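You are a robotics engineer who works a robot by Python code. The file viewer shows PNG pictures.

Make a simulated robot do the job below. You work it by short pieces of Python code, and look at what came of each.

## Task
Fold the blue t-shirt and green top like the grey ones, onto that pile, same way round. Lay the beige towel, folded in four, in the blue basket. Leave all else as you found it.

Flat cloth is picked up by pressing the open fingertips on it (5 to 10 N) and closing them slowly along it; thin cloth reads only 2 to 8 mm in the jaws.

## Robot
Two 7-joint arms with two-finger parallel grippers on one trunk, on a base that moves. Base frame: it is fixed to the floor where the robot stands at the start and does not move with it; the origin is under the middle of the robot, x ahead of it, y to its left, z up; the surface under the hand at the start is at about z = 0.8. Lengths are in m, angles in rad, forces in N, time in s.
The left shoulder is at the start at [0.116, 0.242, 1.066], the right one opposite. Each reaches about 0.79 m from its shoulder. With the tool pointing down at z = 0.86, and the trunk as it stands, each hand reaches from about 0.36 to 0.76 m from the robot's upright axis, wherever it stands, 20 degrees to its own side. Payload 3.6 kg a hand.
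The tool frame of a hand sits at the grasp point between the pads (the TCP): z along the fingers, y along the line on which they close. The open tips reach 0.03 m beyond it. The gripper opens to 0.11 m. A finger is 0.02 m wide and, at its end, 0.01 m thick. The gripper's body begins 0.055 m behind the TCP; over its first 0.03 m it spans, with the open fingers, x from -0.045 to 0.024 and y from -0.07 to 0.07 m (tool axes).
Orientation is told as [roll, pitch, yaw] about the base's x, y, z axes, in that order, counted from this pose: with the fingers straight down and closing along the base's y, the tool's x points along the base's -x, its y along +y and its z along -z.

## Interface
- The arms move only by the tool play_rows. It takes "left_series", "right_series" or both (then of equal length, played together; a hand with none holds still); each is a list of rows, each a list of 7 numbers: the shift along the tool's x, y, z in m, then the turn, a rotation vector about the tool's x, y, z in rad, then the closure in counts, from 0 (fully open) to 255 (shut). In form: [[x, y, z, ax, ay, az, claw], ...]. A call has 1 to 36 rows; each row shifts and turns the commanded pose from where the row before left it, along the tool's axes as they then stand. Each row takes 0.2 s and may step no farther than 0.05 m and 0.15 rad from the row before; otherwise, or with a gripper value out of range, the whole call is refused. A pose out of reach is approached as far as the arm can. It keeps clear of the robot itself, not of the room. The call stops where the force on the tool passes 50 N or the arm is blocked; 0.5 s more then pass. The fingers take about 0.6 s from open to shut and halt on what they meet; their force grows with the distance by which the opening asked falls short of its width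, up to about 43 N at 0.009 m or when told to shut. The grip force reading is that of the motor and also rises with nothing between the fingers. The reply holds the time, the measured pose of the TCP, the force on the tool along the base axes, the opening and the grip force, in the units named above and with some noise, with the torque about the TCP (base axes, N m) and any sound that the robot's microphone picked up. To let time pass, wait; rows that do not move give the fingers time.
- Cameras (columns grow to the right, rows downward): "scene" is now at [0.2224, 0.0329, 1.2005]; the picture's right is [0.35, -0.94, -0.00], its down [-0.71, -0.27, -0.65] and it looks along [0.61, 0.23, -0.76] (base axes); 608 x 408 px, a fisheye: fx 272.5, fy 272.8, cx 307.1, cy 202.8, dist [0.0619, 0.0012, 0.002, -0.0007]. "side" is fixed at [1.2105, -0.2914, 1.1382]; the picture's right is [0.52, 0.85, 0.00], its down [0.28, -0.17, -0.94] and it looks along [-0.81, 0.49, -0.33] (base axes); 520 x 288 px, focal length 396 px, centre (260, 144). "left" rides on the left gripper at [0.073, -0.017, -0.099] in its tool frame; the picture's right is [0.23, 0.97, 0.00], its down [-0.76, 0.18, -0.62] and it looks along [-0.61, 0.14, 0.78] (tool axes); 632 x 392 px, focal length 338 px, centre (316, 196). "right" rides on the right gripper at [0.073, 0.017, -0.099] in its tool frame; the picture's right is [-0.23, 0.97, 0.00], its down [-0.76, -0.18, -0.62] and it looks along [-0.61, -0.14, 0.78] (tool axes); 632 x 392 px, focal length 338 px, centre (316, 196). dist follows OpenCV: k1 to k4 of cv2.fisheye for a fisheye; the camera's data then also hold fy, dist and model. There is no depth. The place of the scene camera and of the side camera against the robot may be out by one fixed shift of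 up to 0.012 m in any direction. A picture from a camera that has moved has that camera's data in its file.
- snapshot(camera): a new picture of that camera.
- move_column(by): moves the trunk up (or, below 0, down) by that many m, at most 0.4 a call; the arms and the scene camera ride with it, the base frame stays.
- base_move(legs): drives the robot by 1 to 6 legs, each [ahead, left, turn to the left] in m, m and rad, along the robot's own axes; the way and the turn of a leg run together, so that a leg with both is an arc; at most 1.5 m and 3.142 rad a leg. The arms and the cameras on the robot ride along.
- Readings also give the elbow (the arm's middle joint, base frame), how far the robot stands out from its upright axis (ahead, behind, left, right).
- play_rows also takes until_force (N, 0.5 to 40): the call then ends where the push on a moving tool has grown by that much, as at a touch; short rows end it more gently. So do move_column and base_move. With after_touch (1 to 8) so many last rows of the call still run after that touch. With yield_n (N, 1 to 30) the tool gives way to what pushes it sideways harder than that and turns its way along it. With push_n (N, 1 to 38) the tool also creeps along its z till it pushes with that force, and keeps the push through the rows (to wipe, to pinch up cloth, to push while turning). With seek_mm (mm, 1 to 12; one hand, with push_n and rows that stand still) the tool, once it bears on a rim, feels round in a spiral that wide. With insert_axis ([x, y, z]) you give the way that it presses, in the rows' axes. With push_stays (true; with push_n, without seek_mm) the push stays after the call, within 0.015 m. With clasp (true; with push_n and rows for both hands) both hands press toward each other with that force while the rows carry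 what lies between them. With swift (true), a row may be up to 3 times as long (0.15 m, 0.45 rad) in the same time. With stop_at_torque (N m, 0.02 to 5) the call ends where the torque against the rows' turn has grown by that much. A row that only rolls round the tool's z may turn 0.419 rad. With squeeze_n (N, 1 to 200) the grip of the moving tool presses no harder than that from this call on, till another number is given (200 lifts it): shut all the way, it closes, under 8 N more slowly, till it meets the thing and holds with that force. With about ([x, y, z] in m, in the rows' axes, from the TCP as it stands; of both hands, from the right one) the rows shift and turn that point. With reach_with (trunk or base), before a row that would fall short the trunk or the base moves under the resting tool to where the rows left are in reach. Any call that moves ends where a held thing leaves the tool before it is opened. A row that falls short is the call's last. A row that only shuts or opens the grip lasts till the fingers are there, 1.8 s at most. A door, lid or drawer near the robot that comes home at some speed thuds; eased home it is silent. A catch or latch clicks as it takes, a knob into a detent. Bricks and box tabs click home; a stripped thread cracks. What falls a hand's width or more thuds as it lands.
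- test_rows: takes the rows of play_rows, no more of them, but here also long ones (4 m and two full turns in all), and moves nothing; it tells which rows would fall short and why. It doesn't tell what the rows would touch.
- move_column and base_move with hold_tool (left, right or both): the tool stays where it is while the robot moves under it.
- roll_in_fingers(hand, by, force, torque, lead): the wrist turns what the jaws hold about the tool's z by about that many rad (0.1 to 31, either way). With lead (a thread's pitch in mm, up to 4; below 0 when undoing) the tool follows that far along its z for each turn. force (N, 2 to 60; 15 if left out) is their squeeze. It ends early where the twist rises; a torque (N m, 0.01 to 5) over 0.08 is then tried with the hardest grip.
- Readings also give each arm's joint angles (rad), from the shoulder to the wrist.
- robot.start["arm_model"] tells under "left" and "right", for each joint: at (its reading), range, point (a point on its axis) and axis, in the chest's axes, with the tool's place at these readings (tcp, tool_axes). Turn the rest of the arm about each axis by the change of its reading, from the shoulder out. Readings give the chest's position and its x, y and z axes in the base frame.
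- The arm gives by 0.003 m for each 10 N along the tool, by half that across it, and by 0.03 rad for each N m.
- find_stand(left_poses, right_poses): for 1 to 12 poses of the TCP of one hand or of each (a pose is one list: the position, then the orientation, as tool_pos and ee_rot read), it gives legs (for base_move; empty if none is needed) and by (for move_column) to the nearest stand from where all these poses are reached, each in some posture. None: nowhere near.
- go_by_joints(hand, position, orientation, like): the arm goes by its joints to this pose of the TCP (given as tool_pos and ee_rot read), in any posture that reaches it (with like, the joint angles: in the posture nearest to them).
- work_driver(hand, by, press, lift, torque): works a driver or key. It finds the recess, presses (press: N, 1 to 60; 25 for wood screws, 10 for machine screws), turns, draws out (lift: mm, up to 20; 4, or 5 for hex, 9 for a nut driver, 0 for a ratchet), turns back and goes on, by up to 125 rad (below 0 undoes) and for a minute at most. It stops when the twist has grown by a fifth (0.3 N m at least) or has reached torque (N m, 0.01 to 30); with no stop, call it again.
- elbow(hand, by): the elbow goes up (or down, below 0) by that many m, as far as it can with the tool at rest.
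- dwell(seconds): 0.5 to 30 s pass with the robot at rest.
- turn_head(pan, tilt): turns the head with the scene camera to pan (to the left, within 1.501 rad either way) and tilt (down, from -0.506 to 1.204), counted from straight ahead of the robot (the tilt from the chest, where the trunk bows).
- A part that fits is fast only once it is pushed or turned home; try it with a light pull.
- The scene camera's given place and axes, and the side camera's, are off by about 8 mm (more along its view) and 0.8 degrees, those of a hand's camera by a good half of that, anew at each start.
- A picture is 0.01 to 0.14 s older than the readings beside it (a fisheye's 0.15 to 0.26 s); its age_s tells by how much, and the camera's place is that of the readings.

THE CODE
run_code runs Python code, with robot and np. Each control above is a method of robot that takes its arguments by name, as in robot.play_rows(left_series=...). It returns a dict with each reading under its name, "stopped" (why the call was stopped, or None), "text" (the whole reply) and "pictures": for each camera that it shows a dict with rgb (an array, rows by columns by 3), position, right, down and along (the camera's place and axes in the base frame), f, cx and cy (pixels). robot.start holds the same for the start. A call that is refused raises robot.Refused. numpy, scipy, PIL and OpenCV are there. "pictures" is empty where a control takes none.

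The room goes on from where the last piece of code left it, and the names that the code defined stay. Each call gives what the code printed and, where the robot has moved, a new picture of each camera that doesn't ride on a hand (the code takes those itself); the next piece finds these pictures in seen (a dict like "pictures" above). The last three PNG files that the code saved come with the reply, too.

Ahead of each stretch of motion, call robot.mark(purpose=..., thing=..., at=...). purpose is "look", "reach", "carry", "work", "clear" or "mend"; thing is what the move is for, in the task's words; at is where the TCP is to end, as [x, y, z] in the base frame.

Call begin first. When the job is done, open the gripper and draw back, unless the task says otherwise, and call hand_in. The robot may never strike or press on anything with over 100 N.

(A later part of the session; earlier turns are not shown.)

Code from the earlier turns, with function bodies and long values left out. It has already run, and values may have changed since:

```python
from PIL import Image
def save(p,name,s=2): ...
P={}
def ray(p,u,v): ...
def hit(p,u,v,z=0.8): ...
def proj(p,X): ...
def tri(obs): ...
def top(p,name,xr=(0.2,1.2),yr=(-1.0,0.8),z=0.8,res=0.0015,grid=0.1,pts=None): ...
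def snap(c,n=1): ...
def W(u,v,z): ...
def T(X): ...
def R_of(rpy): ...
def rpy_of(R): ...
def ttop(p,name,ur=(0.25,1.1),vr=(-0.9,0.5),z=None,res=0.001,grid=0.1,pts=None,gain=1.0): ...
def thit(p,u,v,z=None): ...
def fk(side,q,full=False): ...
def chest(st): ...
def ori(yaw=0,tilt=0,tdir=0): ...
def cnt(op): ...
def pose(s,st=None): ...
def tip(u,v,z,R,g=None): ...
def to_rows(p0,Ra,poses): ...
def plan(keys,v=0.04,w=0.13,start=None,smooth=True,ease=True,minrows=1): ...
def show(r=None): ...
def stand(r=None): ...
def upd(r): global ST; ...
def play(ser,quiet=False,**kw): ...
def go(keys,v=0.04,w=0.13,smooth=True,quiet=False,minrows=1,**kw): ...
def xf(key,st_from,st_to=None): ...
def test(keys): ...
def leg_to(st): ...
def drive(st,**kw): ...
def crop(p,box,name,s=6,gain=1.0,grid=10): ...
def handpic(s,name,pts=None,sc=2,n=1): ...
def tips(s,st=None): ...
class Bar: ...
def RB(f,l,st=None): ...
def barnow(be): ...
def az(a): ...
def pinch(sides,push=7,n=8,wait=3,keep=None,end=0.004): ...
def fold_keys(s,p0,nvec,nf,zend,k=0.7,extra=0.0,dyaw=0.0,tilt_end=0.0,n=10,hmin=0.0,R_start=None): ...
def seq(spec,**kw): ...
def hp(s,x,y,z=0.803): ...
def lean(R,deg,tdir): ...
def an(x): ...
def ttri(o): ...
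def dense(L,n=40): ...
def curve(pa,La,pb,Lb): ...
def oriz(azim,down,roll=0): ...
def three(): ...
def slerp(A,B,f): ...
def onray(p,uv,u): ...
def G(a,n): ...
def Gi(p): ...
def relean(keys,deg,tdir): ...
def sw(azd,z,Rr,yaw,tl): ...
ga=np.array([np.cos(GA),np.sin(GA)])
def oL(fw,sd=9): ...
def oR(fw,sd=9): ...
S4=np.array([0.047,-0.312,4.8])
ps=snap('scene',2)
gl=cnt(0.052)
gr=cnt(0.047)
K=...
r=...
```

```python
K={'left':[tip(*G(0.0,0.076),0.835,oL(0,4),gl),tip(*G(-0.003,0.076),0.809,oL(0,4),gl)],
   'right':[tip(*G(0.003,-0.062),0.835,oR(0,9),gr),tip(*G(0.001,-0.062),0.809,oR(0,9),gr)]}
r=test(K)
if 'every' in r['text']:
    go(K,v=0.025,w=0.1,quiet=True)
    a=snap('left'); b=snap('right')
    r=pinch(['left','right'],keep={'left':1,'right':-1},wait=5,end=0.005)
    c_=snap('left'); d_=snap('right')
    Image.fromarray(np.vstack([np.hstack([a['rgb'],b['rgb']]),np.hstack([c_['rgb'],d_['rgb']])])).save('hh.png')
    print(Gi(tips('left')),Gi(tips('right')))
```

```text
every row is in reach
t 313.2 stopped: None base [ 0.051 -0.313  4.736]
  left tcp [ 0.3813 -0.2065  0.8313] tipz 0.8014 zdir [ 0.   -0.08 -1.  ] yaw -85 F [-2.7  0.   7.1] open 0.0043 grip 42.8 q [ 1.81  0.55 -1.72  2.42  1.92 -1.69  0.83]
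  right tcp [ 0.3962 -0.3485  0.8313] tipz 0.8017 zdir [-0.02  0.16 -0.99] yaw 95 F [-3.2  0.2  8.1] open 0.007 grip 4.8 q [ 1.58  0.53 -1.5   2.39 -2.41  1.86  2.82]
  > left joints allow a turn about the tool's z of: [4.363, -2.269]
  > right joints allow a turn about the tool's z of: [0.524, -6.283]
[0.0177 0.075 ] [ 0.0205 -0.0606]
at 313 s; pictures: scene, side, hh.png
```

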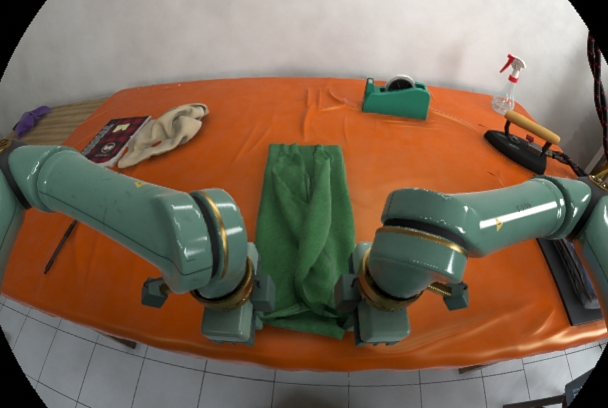

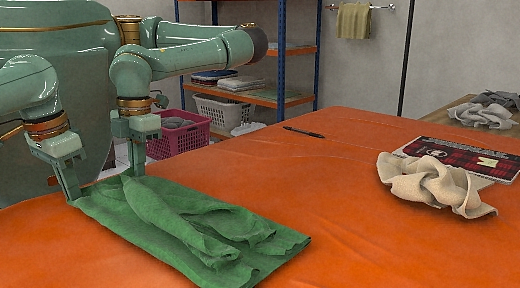

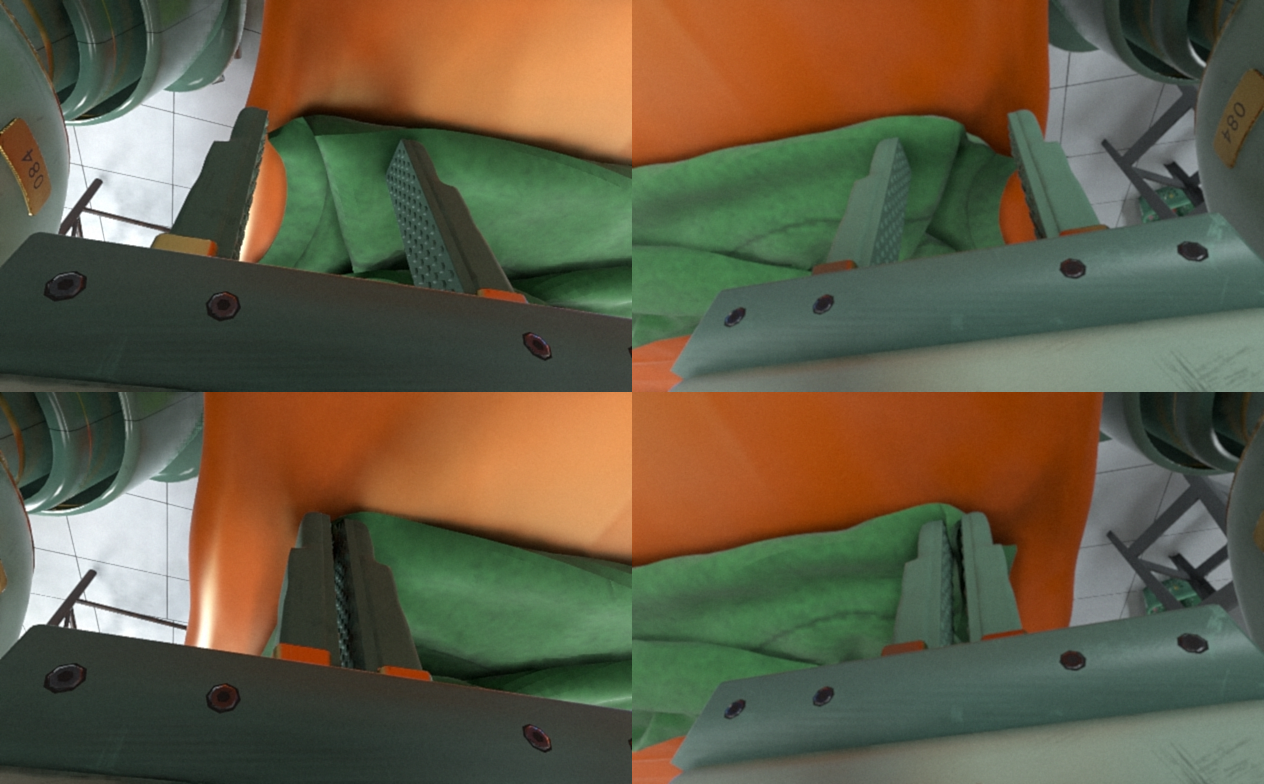

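```python
K={}
for s,o,sd0,sd1 in (('left',oL,4,8),('right',oR,9,9)):
    a0,n0=Gi(tips(s)); z0=tips(s)[2]; a1=0.404; rr=(a1-a0)/2; L_=[]
    for i in range(1,13):
        f=i/12; ph=np.pi*f
        L_.append(tip(*G(a0+rr*(1-np.cos(ph)),n0),z0+0.84*rr*np.sin(ph)+(0.830-z0)*f,o(11*max(0,(f-0.6)/0.4),sd0+(sd1-sd0)*f)))
    K[s]=L_
r=test(K)
if 'every' in r['text']:
    robot.mark(purpose='work',thing='green top',at=[float(x) for x in K['left'][-1][0]])
    go(K,v=0.026,w=0.1)
    print(Gi(tips('left')),Gi(tips('right')))
    ps=snap('scene',2); save(ps,'sc.png')
    c_=snap('left'); d_=snap('right'); Image.fromarray(np.hstack([c_['rgb'],d_['rgb']])).save('hh.png')
    p=snap('side'); save(p,'sd.png')
```

```text
every row is in reach
t 318.4 stopped: None base [ 0.051 -0.313  4.736]
  left tcp [ 0.7624 -0.1713  0.8578] tipz 0.8286 zdir [ 0.2  -0.12 -0.97] yaw -85 F [0.  0.1 0.5] open 0.0042 grip 43.0 q [ 1.75  0.12 -1.4   0.73  1.88 -1.64 -0.49]
  right tcp [ 0.7736 -0.3162  0.8595] tipz 0.8304 zdir [ 0.18  0.17 -0.97] yaw 95 F [-0.1  0.4  0.8] open 0.0021 grip 39.4 q [ 1.78  0.06 -1.48  0.68 -2.13  1.58  1.7 ]
  > left joints allow a turn about the tool's z of: [2.443, -3.665]
  > right joints allow a turn about the tool's z of: [1.396, -4.712]
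[0.4062 0.0764] [ 0.4054 -0.0603]
at 319 s; pictures: scene, side, sc.png, hh.png, sd.png
```

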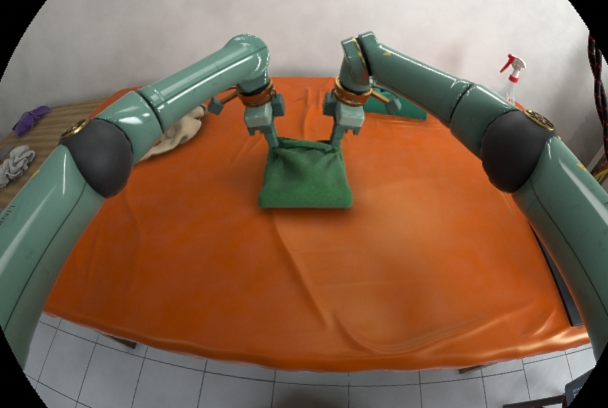

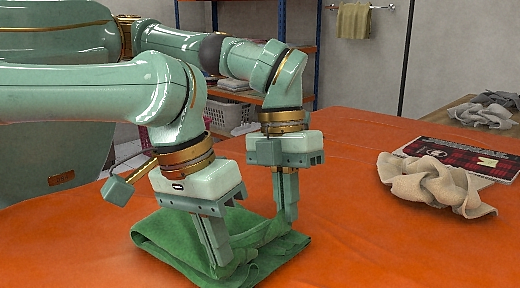

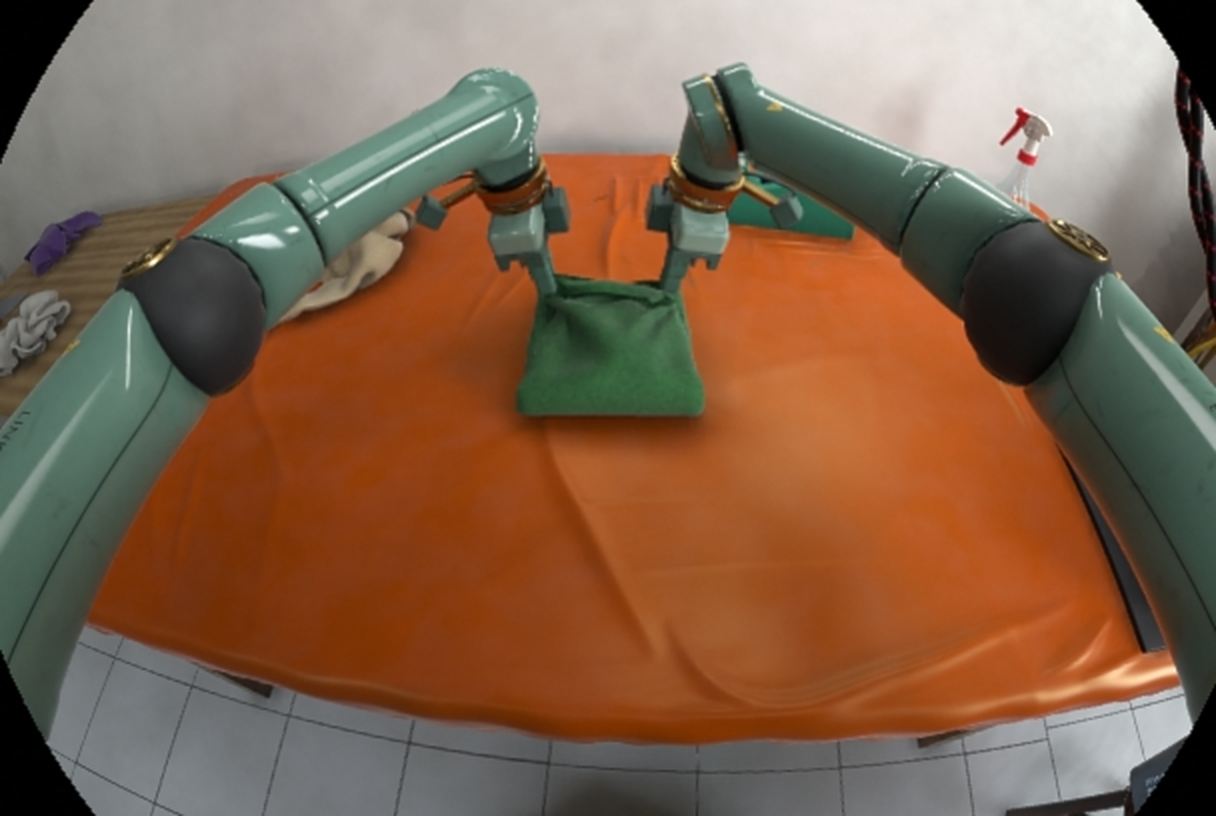

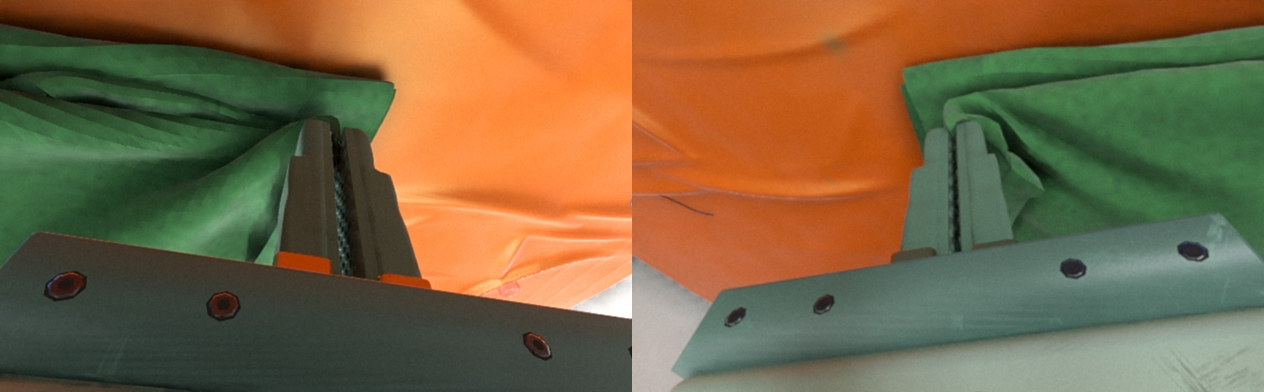

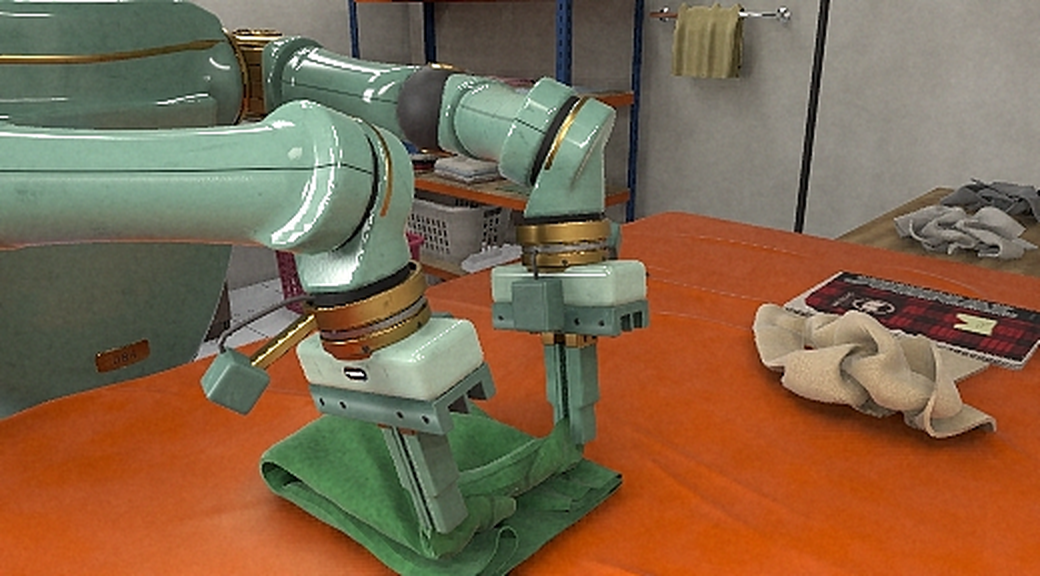

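```python
S={};K={}
g=cnt(0.02)
for s,o,sd,sg in (('left',oL,8,1),('right',oR,9,-1)):
    a0,n0=Gi(tips(s))
    S[s]=[tip(*G(a0-0.002,n0),0.821,o(11,sd),255),tip(*G(a0-0.002,n0),0.820,o(11,sd),g),tip(*G(a0,n0),0.819,o(12,sd),g),tip(*G(a0+0.016,n0-sg*0.002),0.818,o(16,sd),g),tip(*G(a0+0.032,n0-sg*0.003),0.816,o(20,sd),g),tip(*G(a0+0.048,n0-sg*0.003),0.816,o(24,sd),g),tip(*G(a0+0.052,n0),0.84,o(25,sd),g)]
    K[s]=[tip(*G(0.43,n0+sg*0.01),0.895,o(18,sd),g),tip(*G(0.32,n0+sg*0.025),0.92,o(6,sd),cnt(0.05)),tip(*G(0.235,n0+sg*0.02),0.90,o(0,sd),cnt(0.06))]
r=test({s:S[s]+K[s] for s in S})
if 'every' in r['text']:
    robot.mark(purpose='clear',thing='green top',at=[float(x) for x in K['left'][-1][0]])
    seq(S,quiet=True); go(K,v=0.04,w=0.14)
    ps=snap('scene',2); save(ps,'sc.png')
    c_=snap('left'); d_=snap('right'); P['left']=c_; P['right']=d_; Image.fromarray(np.hstack([c_['rgb'],d_['rgb']])).save('hh.png')
    p=snap('side',2); save(p,'sd.png')
```

```text
every row is in reach
t 325.3 stopped: None base [ 0.051 -0.313  4.736]
  left tcp [ 0.5951 -0.1657  0.9288] tipz 0.8991 zdir [ 0.02 -0.14 -0.99] yaw -85 F [0.2 0.4 0.2] open 0.0603 grip 0.1 q [ 1.93  0.54 -1.51  1.64  2.3  -1.87  0.15]
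  right tcp [ 0.6113 -0.3498  0.9298] tipz 0.9002 zdir [-0.01  0.15 -0.99] yaw 95 F [0.3 0.1 1. ] open 0.0608 grip 0.0 q [ 1.9   0.47 -1.46  1.6  -2.07  1.89  2.11]
  > left joints allow a turn about the tool's z of: [3.665, -3.491]
  > right joints allow a turn about the tool's z of: [1.222, -5.061]
at 325 s; pictures: scene, side, sc.png, hh.png, sd.png
```

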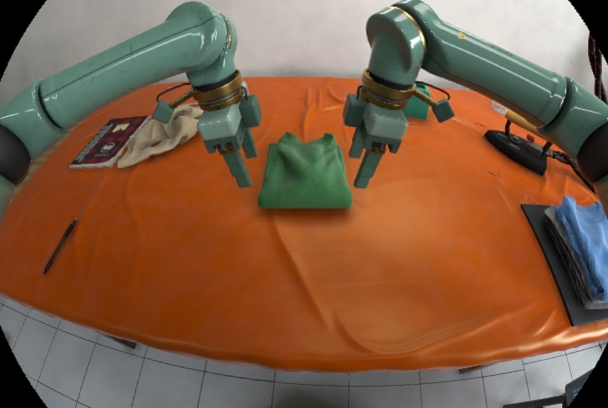

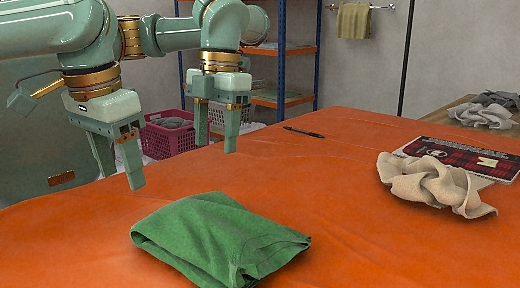

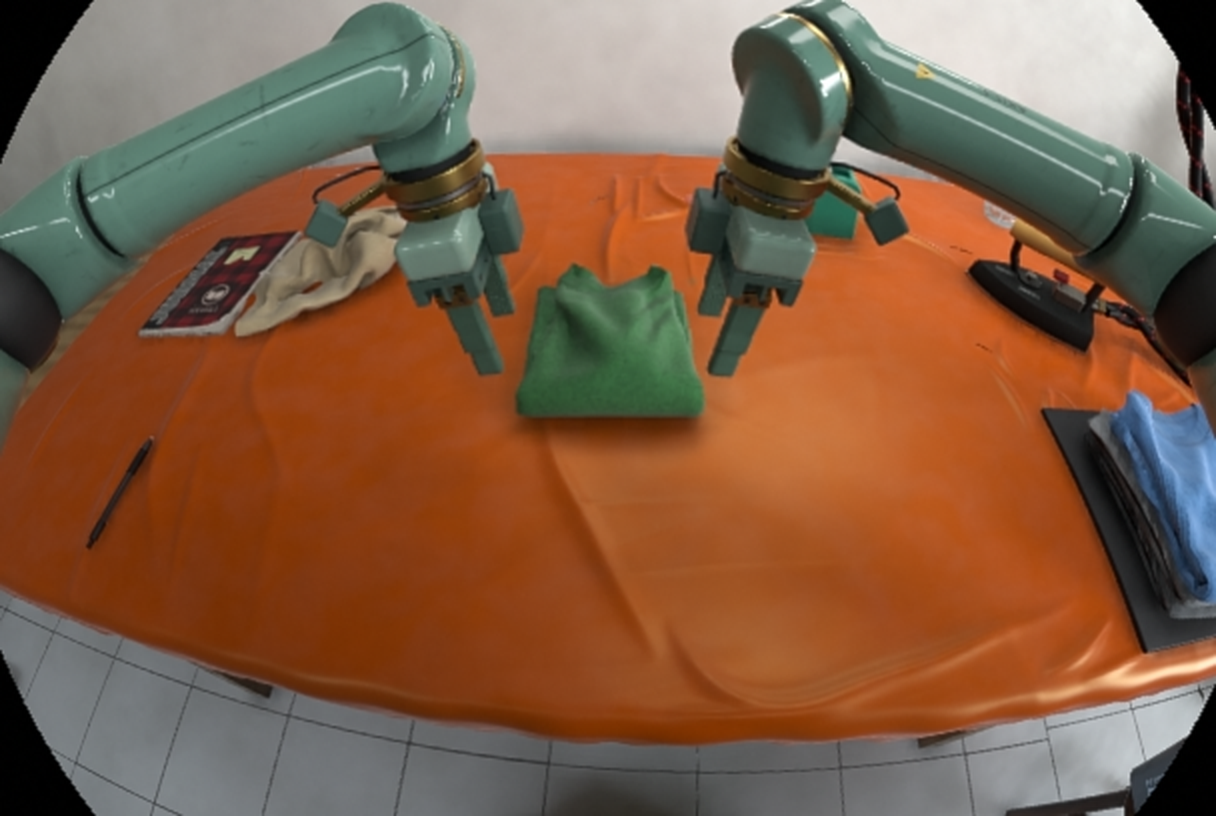

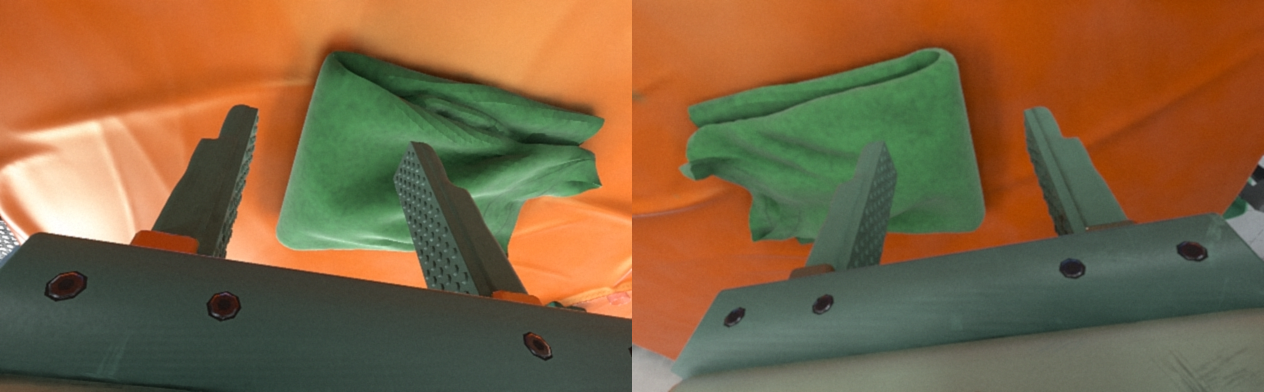

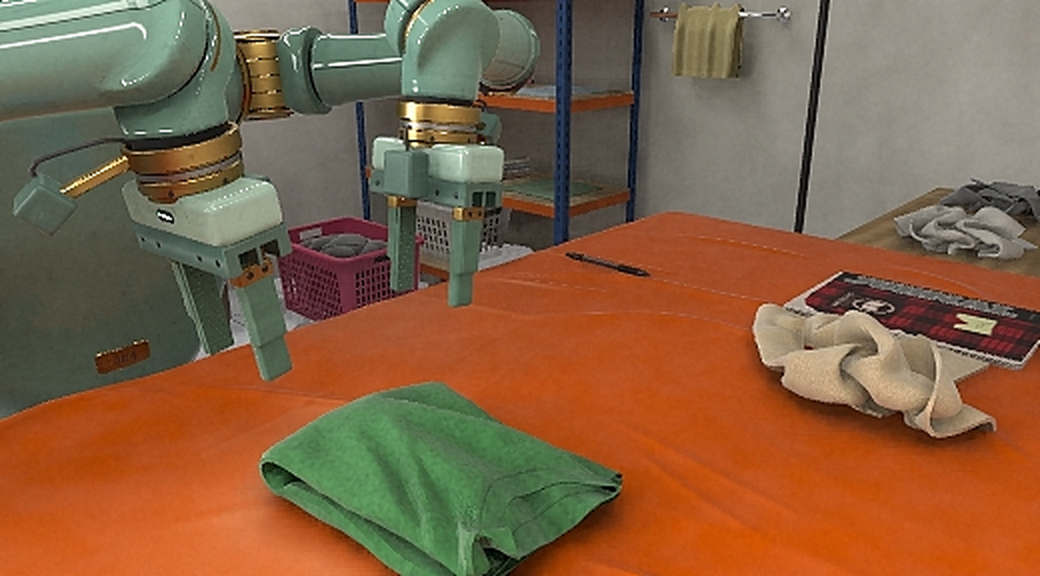

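```python
pl,pr=P['left'],P['right']
for nm,L_ in dict(cl=[(pl,329,54),(pr,349,226),(ps,518/2,408/2)],cr=[(pl,281,241),(pr,315,52),(ps,704/2,408/2)],tipL=[(pl,600,186),(ps,574/2,263/2)],tipR=[(pr,50,168),(ps,655/2,265/2)],hemL=[(pl,603,121),(ps,539/2,288/2)],hemR=[(pr,58,106),(ps,682/2,292/2)]).items():
    q,e=ttri(L_); print(nm,q.round(3),Gi(q).round(3),e.round(4))
for z in (0.815,0.825):
    print(z,[Gi(thit(pl,x,y,z)).round(3) for x,y in ((322,65),(305,125),(290,180),(278,225),(345,51),(400,67))])
    print(z,[Gi(thit(pr,x,y,z)).round(3) for x,y in ((325,65),(333,115),(344,170),(353,210),(300,48),(240,63))])
save(pl,'hl.png'); save(pr,'hr.png')
```

```text
cl [ 0.603 -0.173  0.812] [0.241 0.092] [0.0066 0.0026 0.008 ]
cr [ 0.613 -0.351  0.822] [ 0.237 -0.086] [0.0043 0.0046 0.0017]
tipL [ 0.854 -0.199  0.809] [0.49  0.046] [0.0008 0.0008]
tipR [ 0.809 -0.302  0.837] [ 0.436 -0.054] [0.0055 0.0055]
hemL [ 0.825 -0.157  0.788] [0.464 0.09 ] [0.0018 0.0018]
hemR [ 0.787 -0.336  0.817] [ 0.411 -0.085] [0.0057 0.0057]
0.815 [array([0.237, 0.093]), array([0.236, 0.048]), array([ 0.235, -0.008]), array([ 0.235, -0.069]), array([0.248, 0.105]), array([0.283, 0.104])]
0.815 [array([ 0.228, -0.073]), array([ 0.23 , -0.037]), array([0.232, 0.017]), array([0.232, 0.069]), array([ 0.241, -0.087]), array([ 0.279, -0.087])]
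0.825 [array([0.236, 0.098]), array([0.235, 0.055]), array([0.234, 0.002]), array([ 0.234, -0.057]), array([0.246, 0.109]), array([0.28 , 0.108])]
0.825 [array([ 0.228, -0.078]), array([ 0.23 , -0.043]), array([0.231, 0.008]), array([0.231, 0.057]), array([ 0.24 , -0.091]), array([ 0.276, -0.091])]
at 325 s; pictures: hl.png, hr.png
```

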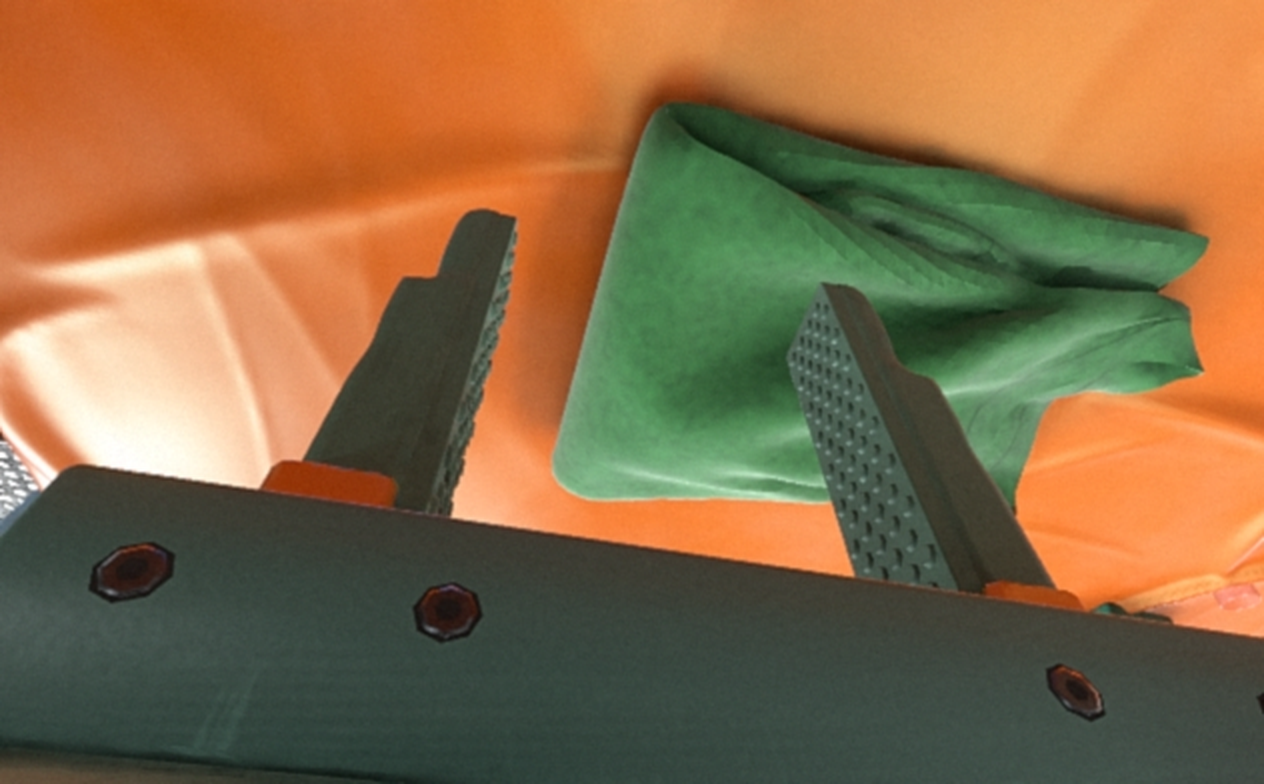

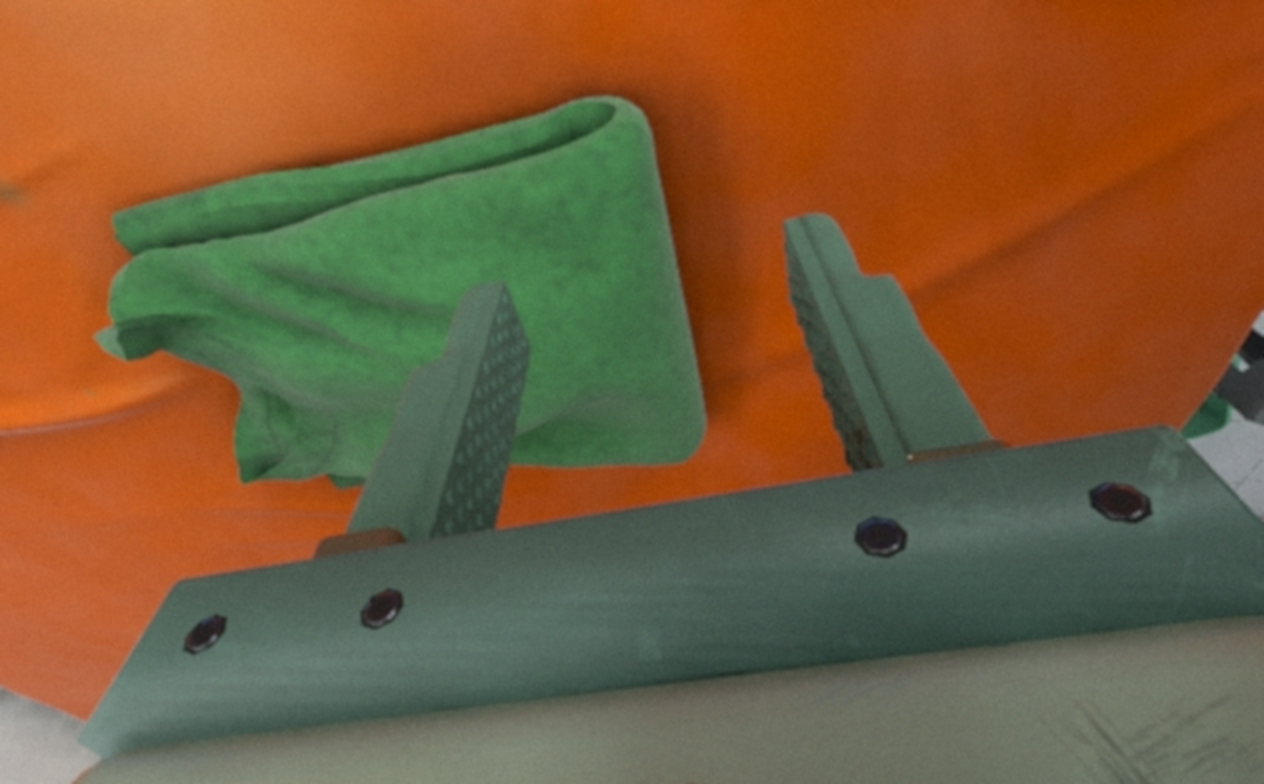

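```python
g=cnt(0.053)
K={'left':[tip(*G(0.247,0.08),0.85,oL(5,7),g),tip(*G(0.249,0.078),0.812,oL(5,7),g)],
   'right':[tip(*G(0.242,-0.066),0.85,oR(5,7),g),tip(*G(0.244,-0.064),0.812,oR(5,7),g)]}
r=test(K)
if 'every' in r['text']:
    robot.mark(purpose='reach',thing='green top',at=[float(x) for x in K['left'][-1][0]])
    go(K,v=0.025,w=0.1)
    a=snap('left'); b=snap('right')
    Image.fromarray(np.hstack([a['rgb'],b['rgb']])).save('hh.png')
    p=snap('side',2); save(p,'sd.png')
```

```text
every row is in reach
t 326.9 stopped: None base [ 0.051 -0.313  4.736]
  left tcp [ 0.6081 -0.1839  0.8418] tipz 0.8121 zdir [ 0.09 -0.12 -0.99] yaw -85 F [0.2 0.3 0.8] open 0.0523 grip 0.1 q [ 1.74  0.48 -1.52  1.64  1.97 -1.71  0.09]
  right tcp [ 0.616  -0.3317  0.8419] tipz 0.8123 zdir [ 0.07  0.14 -0.99] yaw 95 F [-0.1 -0.1  1.5] open 0.053 grip 0.1 q [ 1.73  0.42 -1.52  1.62 -2.23  1.71  2.24]
  > left joints allow a turn about the tool's z of: [3.316, -3.491]
  > right joints allow a turn about the tool's z of: [1.047, -5.411]
at 327 s; pictures: scene, side, hh.png, sd.png
```

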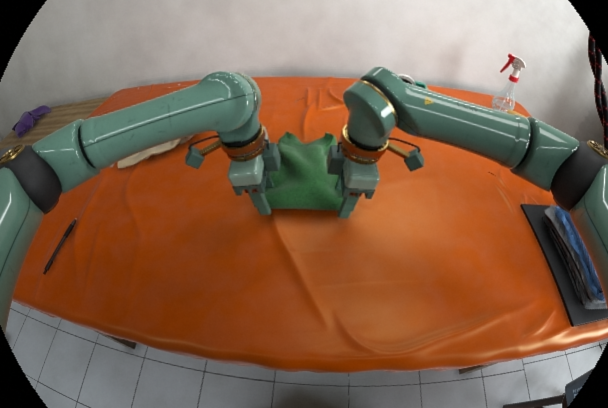

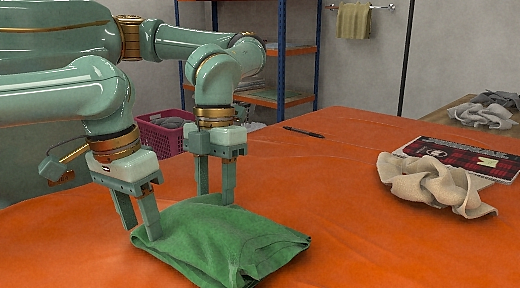

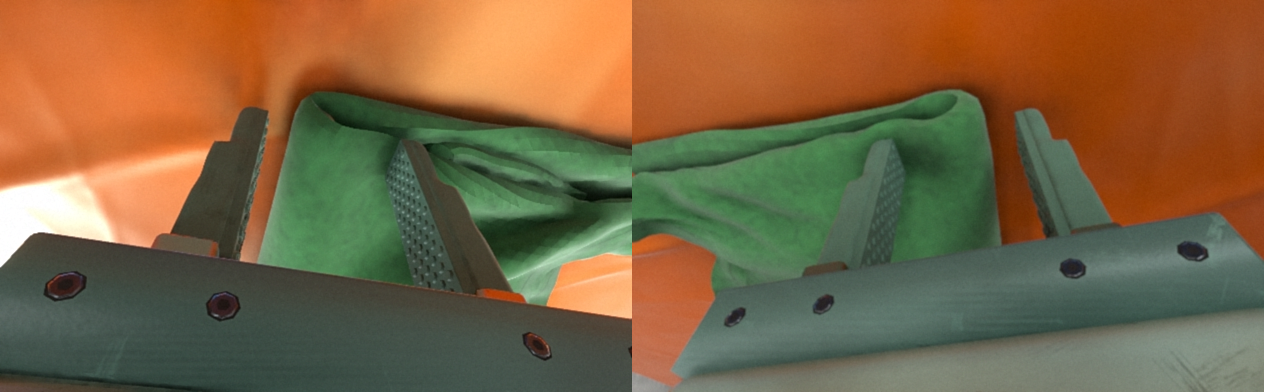

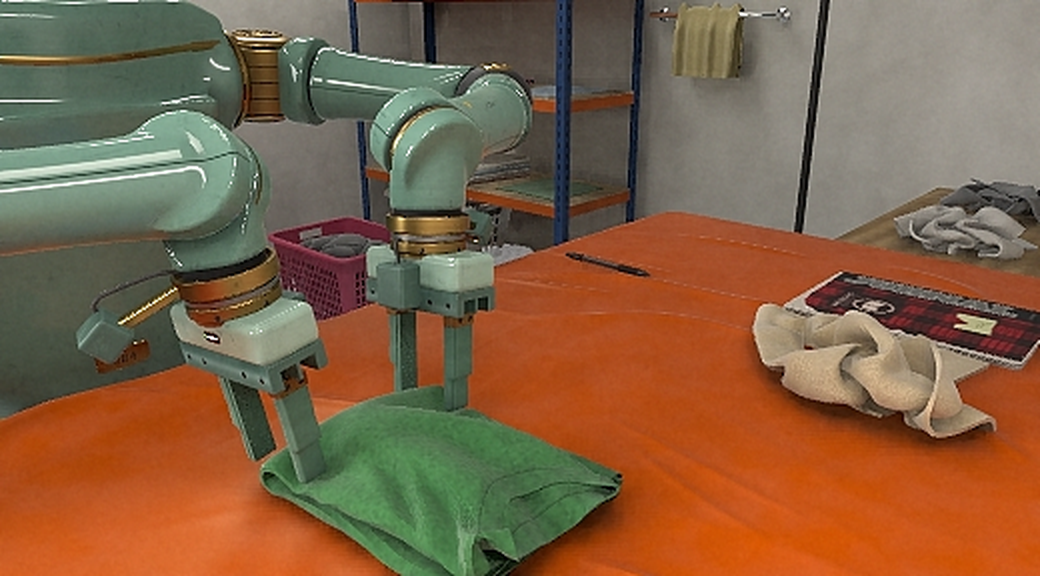

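```python
r=pinch(['left','right'],push=8,keep={'left':1,'right':-1},wait=6,end=0.008)
c_=snap('left'); d_=snap('right'); Image.fromarray(np.hstack([c_['rgb'],d_['rgb']])).save('hh.png')
p=snap('side',2); save(p,'sd.png')
print(Gi(tips('left')),Gi(tips('right')))
```

```text
t 333.0 stopped: None base [ 0.051 -0.313  4.736]
  left tcp [ 0.6305 -0.1841  0.8329] tipz 0.8033 zdir [ 0.1  -0.12 -0.99] yaw -85 F [-2.7  0.8  6.9] open 0.0072 grip 34.0 q [ 1.71  0.44 -1.51  1.52  1.95 -1.69  0.01]
  right tcp [ 0.637  -0.328   0.8343] tipz 0.8046 zdir [ 0.07  0.13 -0.99] yaw 95 F [-3.4 -0.2  7.7] open 0.0075 grip 34.7 q [ 1.73  0.38 -1.53  1.5  -2.22  1.7   2.17]
  > left joints allow a turn about the tool's z of: [3.142, -3.491]
  > right joints allow a turn about the tool's z of: [1.222, -5.236]
[0.2706 0.0749] [ 0.2649 -0.0614]
at 333 s; pictures: scene, side, hh.png, sd.png
```

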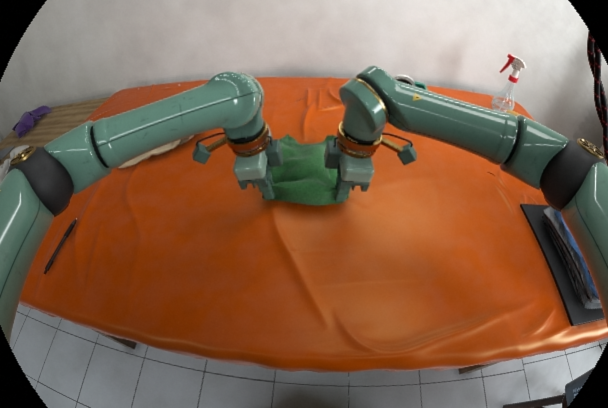

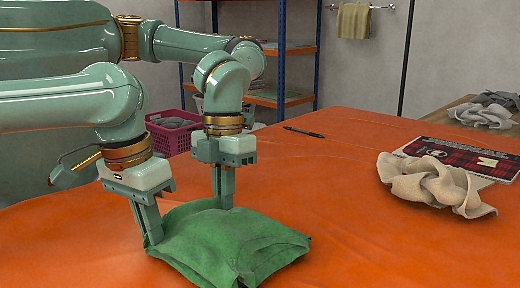

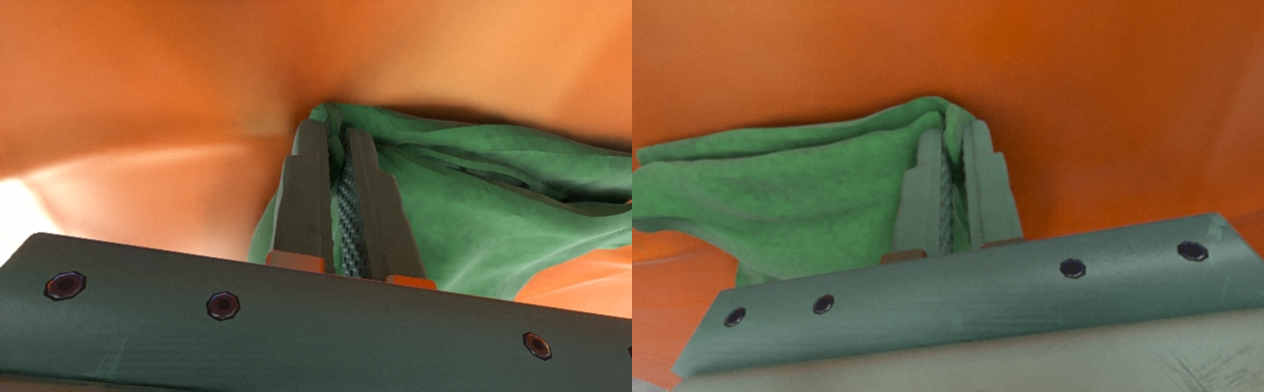

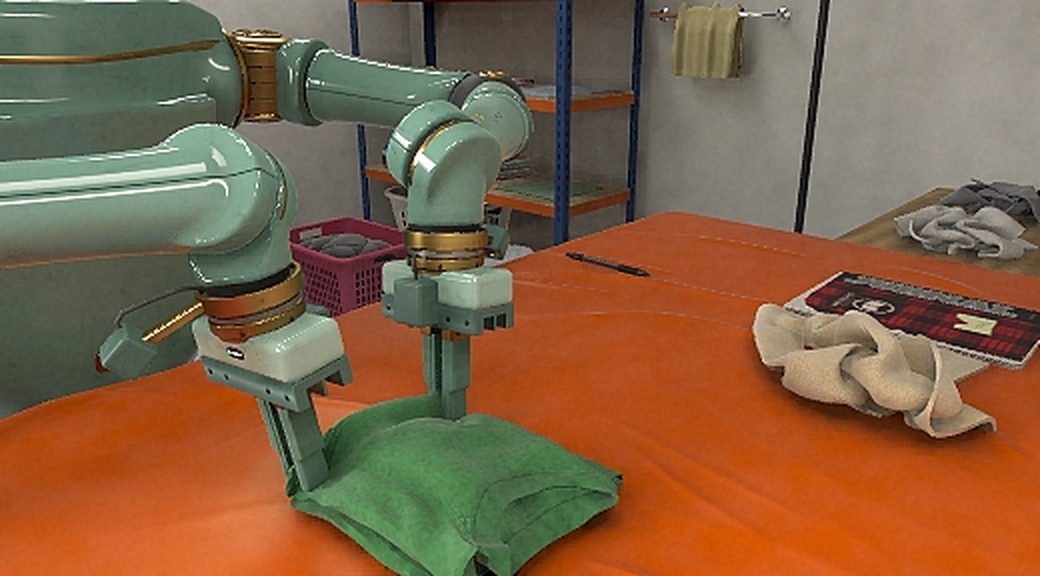

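```python
B=Bar(); c=np.array(barnow(0)); print(c)
def bp(da,z,be): return (*(c[:2]+ga*da),z,c[3],be)
L=[tuple(c),bp(0.008,0.85,4),bp(0.035,0.92,14),bp(0.06,1.0,26),bp(0.055,1.07,33),bp(0.03,1.125,35)]
k=B.path(L)
r=test(k)
if 'every' in r['text']:
    robot.mark(purpose='carry',thing='green top',at=[float(x) for x in k['left'][-1][0]])
    go(k,v=0.026,w=0.1)
    ps=snap('scene',2); save(ps,'sc.png')
    p=snap('side',2); save(p,'sd.png')
```

```text
[ 0.6362 -0.2559  0.804  92.4116  0.    ]
every row is in reach
t 339.8 stopped: None base [ 0.051 -0.313  4.736]
  left tcp [ 0.6466 -0.1817  1.1438] tipz 1.1210 zdir [ 0.64 -0.09 -0.76] yaw -85 F [ 0.4  0.2 -0.7] open 0.0068 grip 31.8 q [ 2.23  0.48 -1.34  1.66  1.96 -1.87  0.16]
  right tcp [ 0.6519 -0.3264  1.1451] tipz 1.1221 zdir [ 0.62  0.16 -0.77] yaw 95 F [ 0.1  2.4 -0.8] open 0.0069 grip 32.2 q [ 2.29  0.4  -1.41  1.63 -2.36  1.88  2.16]
  > left joints allow a turn about the tool's z of: [3.316, -2.967]
  > right joints allow a turn about the tool's z of: [1.047, -5.411]
at 340 s; pictures: scene, side, sc.png, sd.png
```

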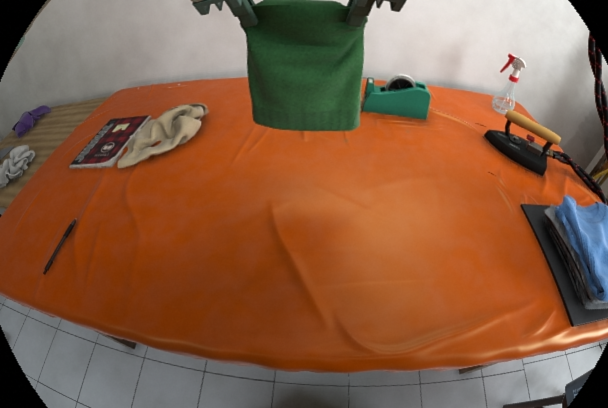

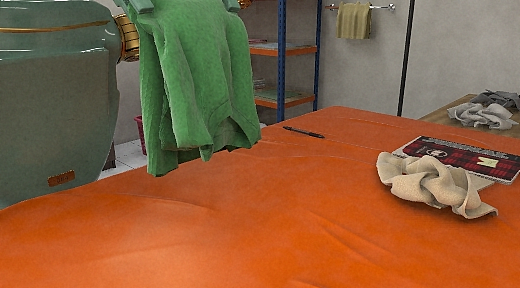

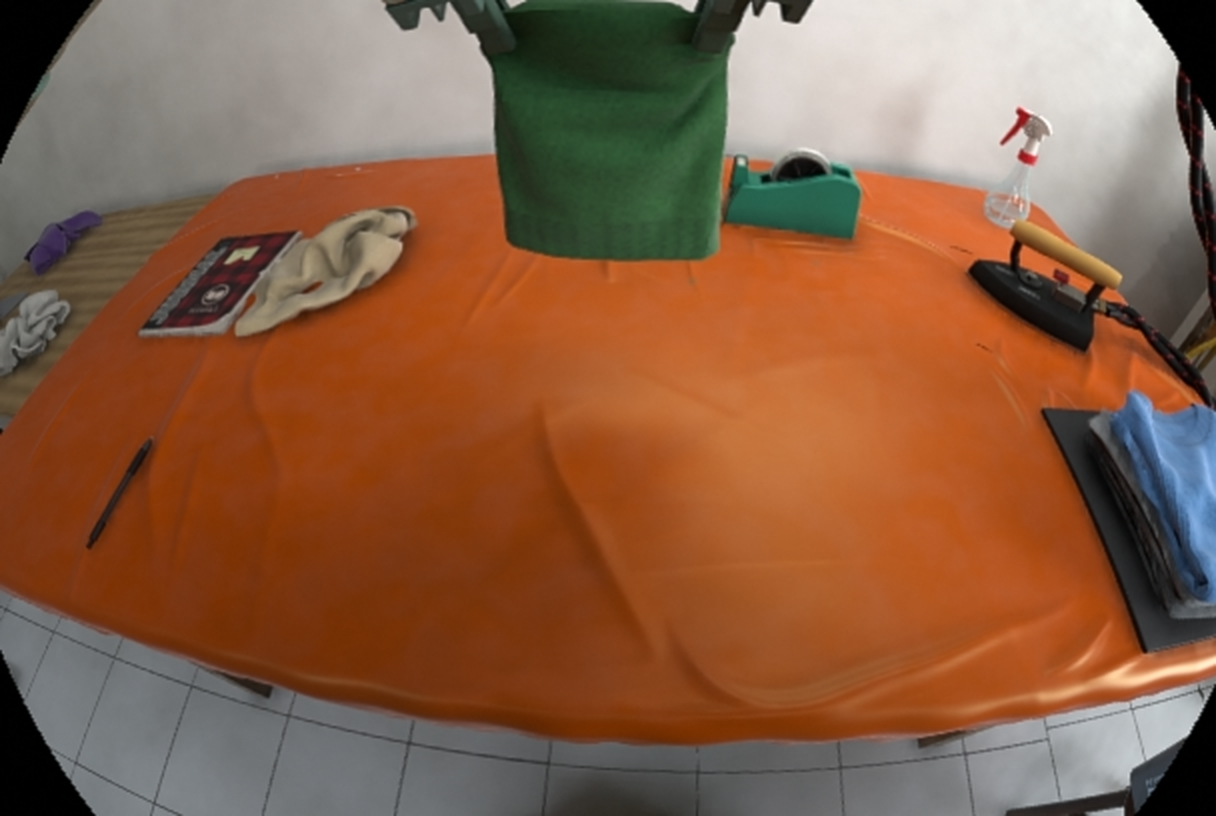

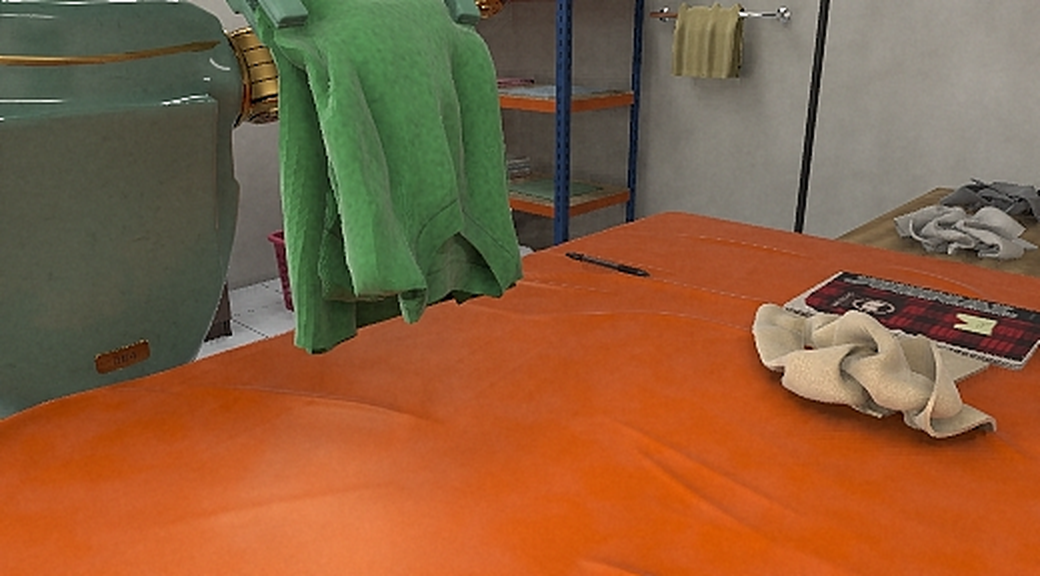

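```python
c=np.array(barnow(35)); print(c)
q,e=ttri([(ps,712/2,257/2),(p,303/2,350/2)]); print('hem right',q.round(3),e,Gi(q)-Gi(c))
for x,y in ((510,243),(610,260)): print('hem',onray(ps,(x/2,y/2),q[0]))
pl=snap('left'); pr=snap('right'); Image.fromarray(np.hstack([pl['rgb'],pr['rgb']])).save('hh.png')
SP=np.array([-0.05,-0.75,-8.0])
print(leg_to(SP))
```

```text
[ 0.6683 -0.2531  1.1216 91.9356 35.    ]
hem right [ 0.687 -0.348  0.938] [0.0017 0.0017] [ 0.011  -0.0956]
hem [ 0.6872 -0.1713  0.9426]
hem [ 0.6872 -0.2601  0.9279]
[-0.08840842887905925, -0.4407349264246285, -0.22228024488034023]
at 341 s; pictures: hh.png
```

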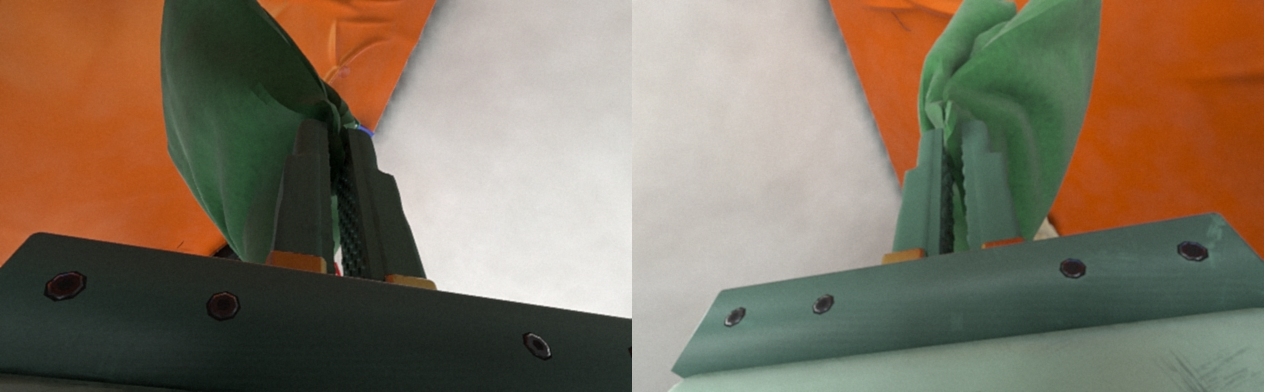

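```python
robot.mark(purpose='carry',thing='green top',at=[float(x) for x in W(0.64,-0.885,1.09)])
r=drive(SP)
upd(robot.turn_head(pan=-0.08,tilt=0.72))
print(barnow(35))
ps=snap('scene',3); save(ps,'sc.png'); P['pile']=ps
ttop(ps,'tt.png',ur=(0.3,0.8),vr=(-1.15,-0.6),res=0.0005,z=0.86,grid=0.05)
```

```text
t 343.9 stopped: None base [-0.05  -0.75  -7.755]
  left tcp [ 0.5637 -0.7489  1.1436] tipz 1.1208 zdir [ 0.61 -0.23 -0.76] yaw -97 F [ 0.7  0.4 -0.7] open 0.0068 grip 31.7 q [ 2.23  0.48 -1.34  1.66  1.96 -1.87  0.17]
  right tcp [ 0.5376 -0.8909  1.145 ] tipz 1.1220 zdir [ 0.64  0.02 -0.77] yaw 83 F [ 0.7  2.6 -0.8] open 0.0068 grip 32.1 q [ 2.29  0.4  -1.41  1.63 -2.36  1.88  2.16]
(np.float64(0.5691708367868229), np.float64(-0.8240972957571311), np.float64(1.1215170250544242), np.float64(79.4780993153669), 35)
at 345 s; pictures: scene, side, sc.png, tt.png
```

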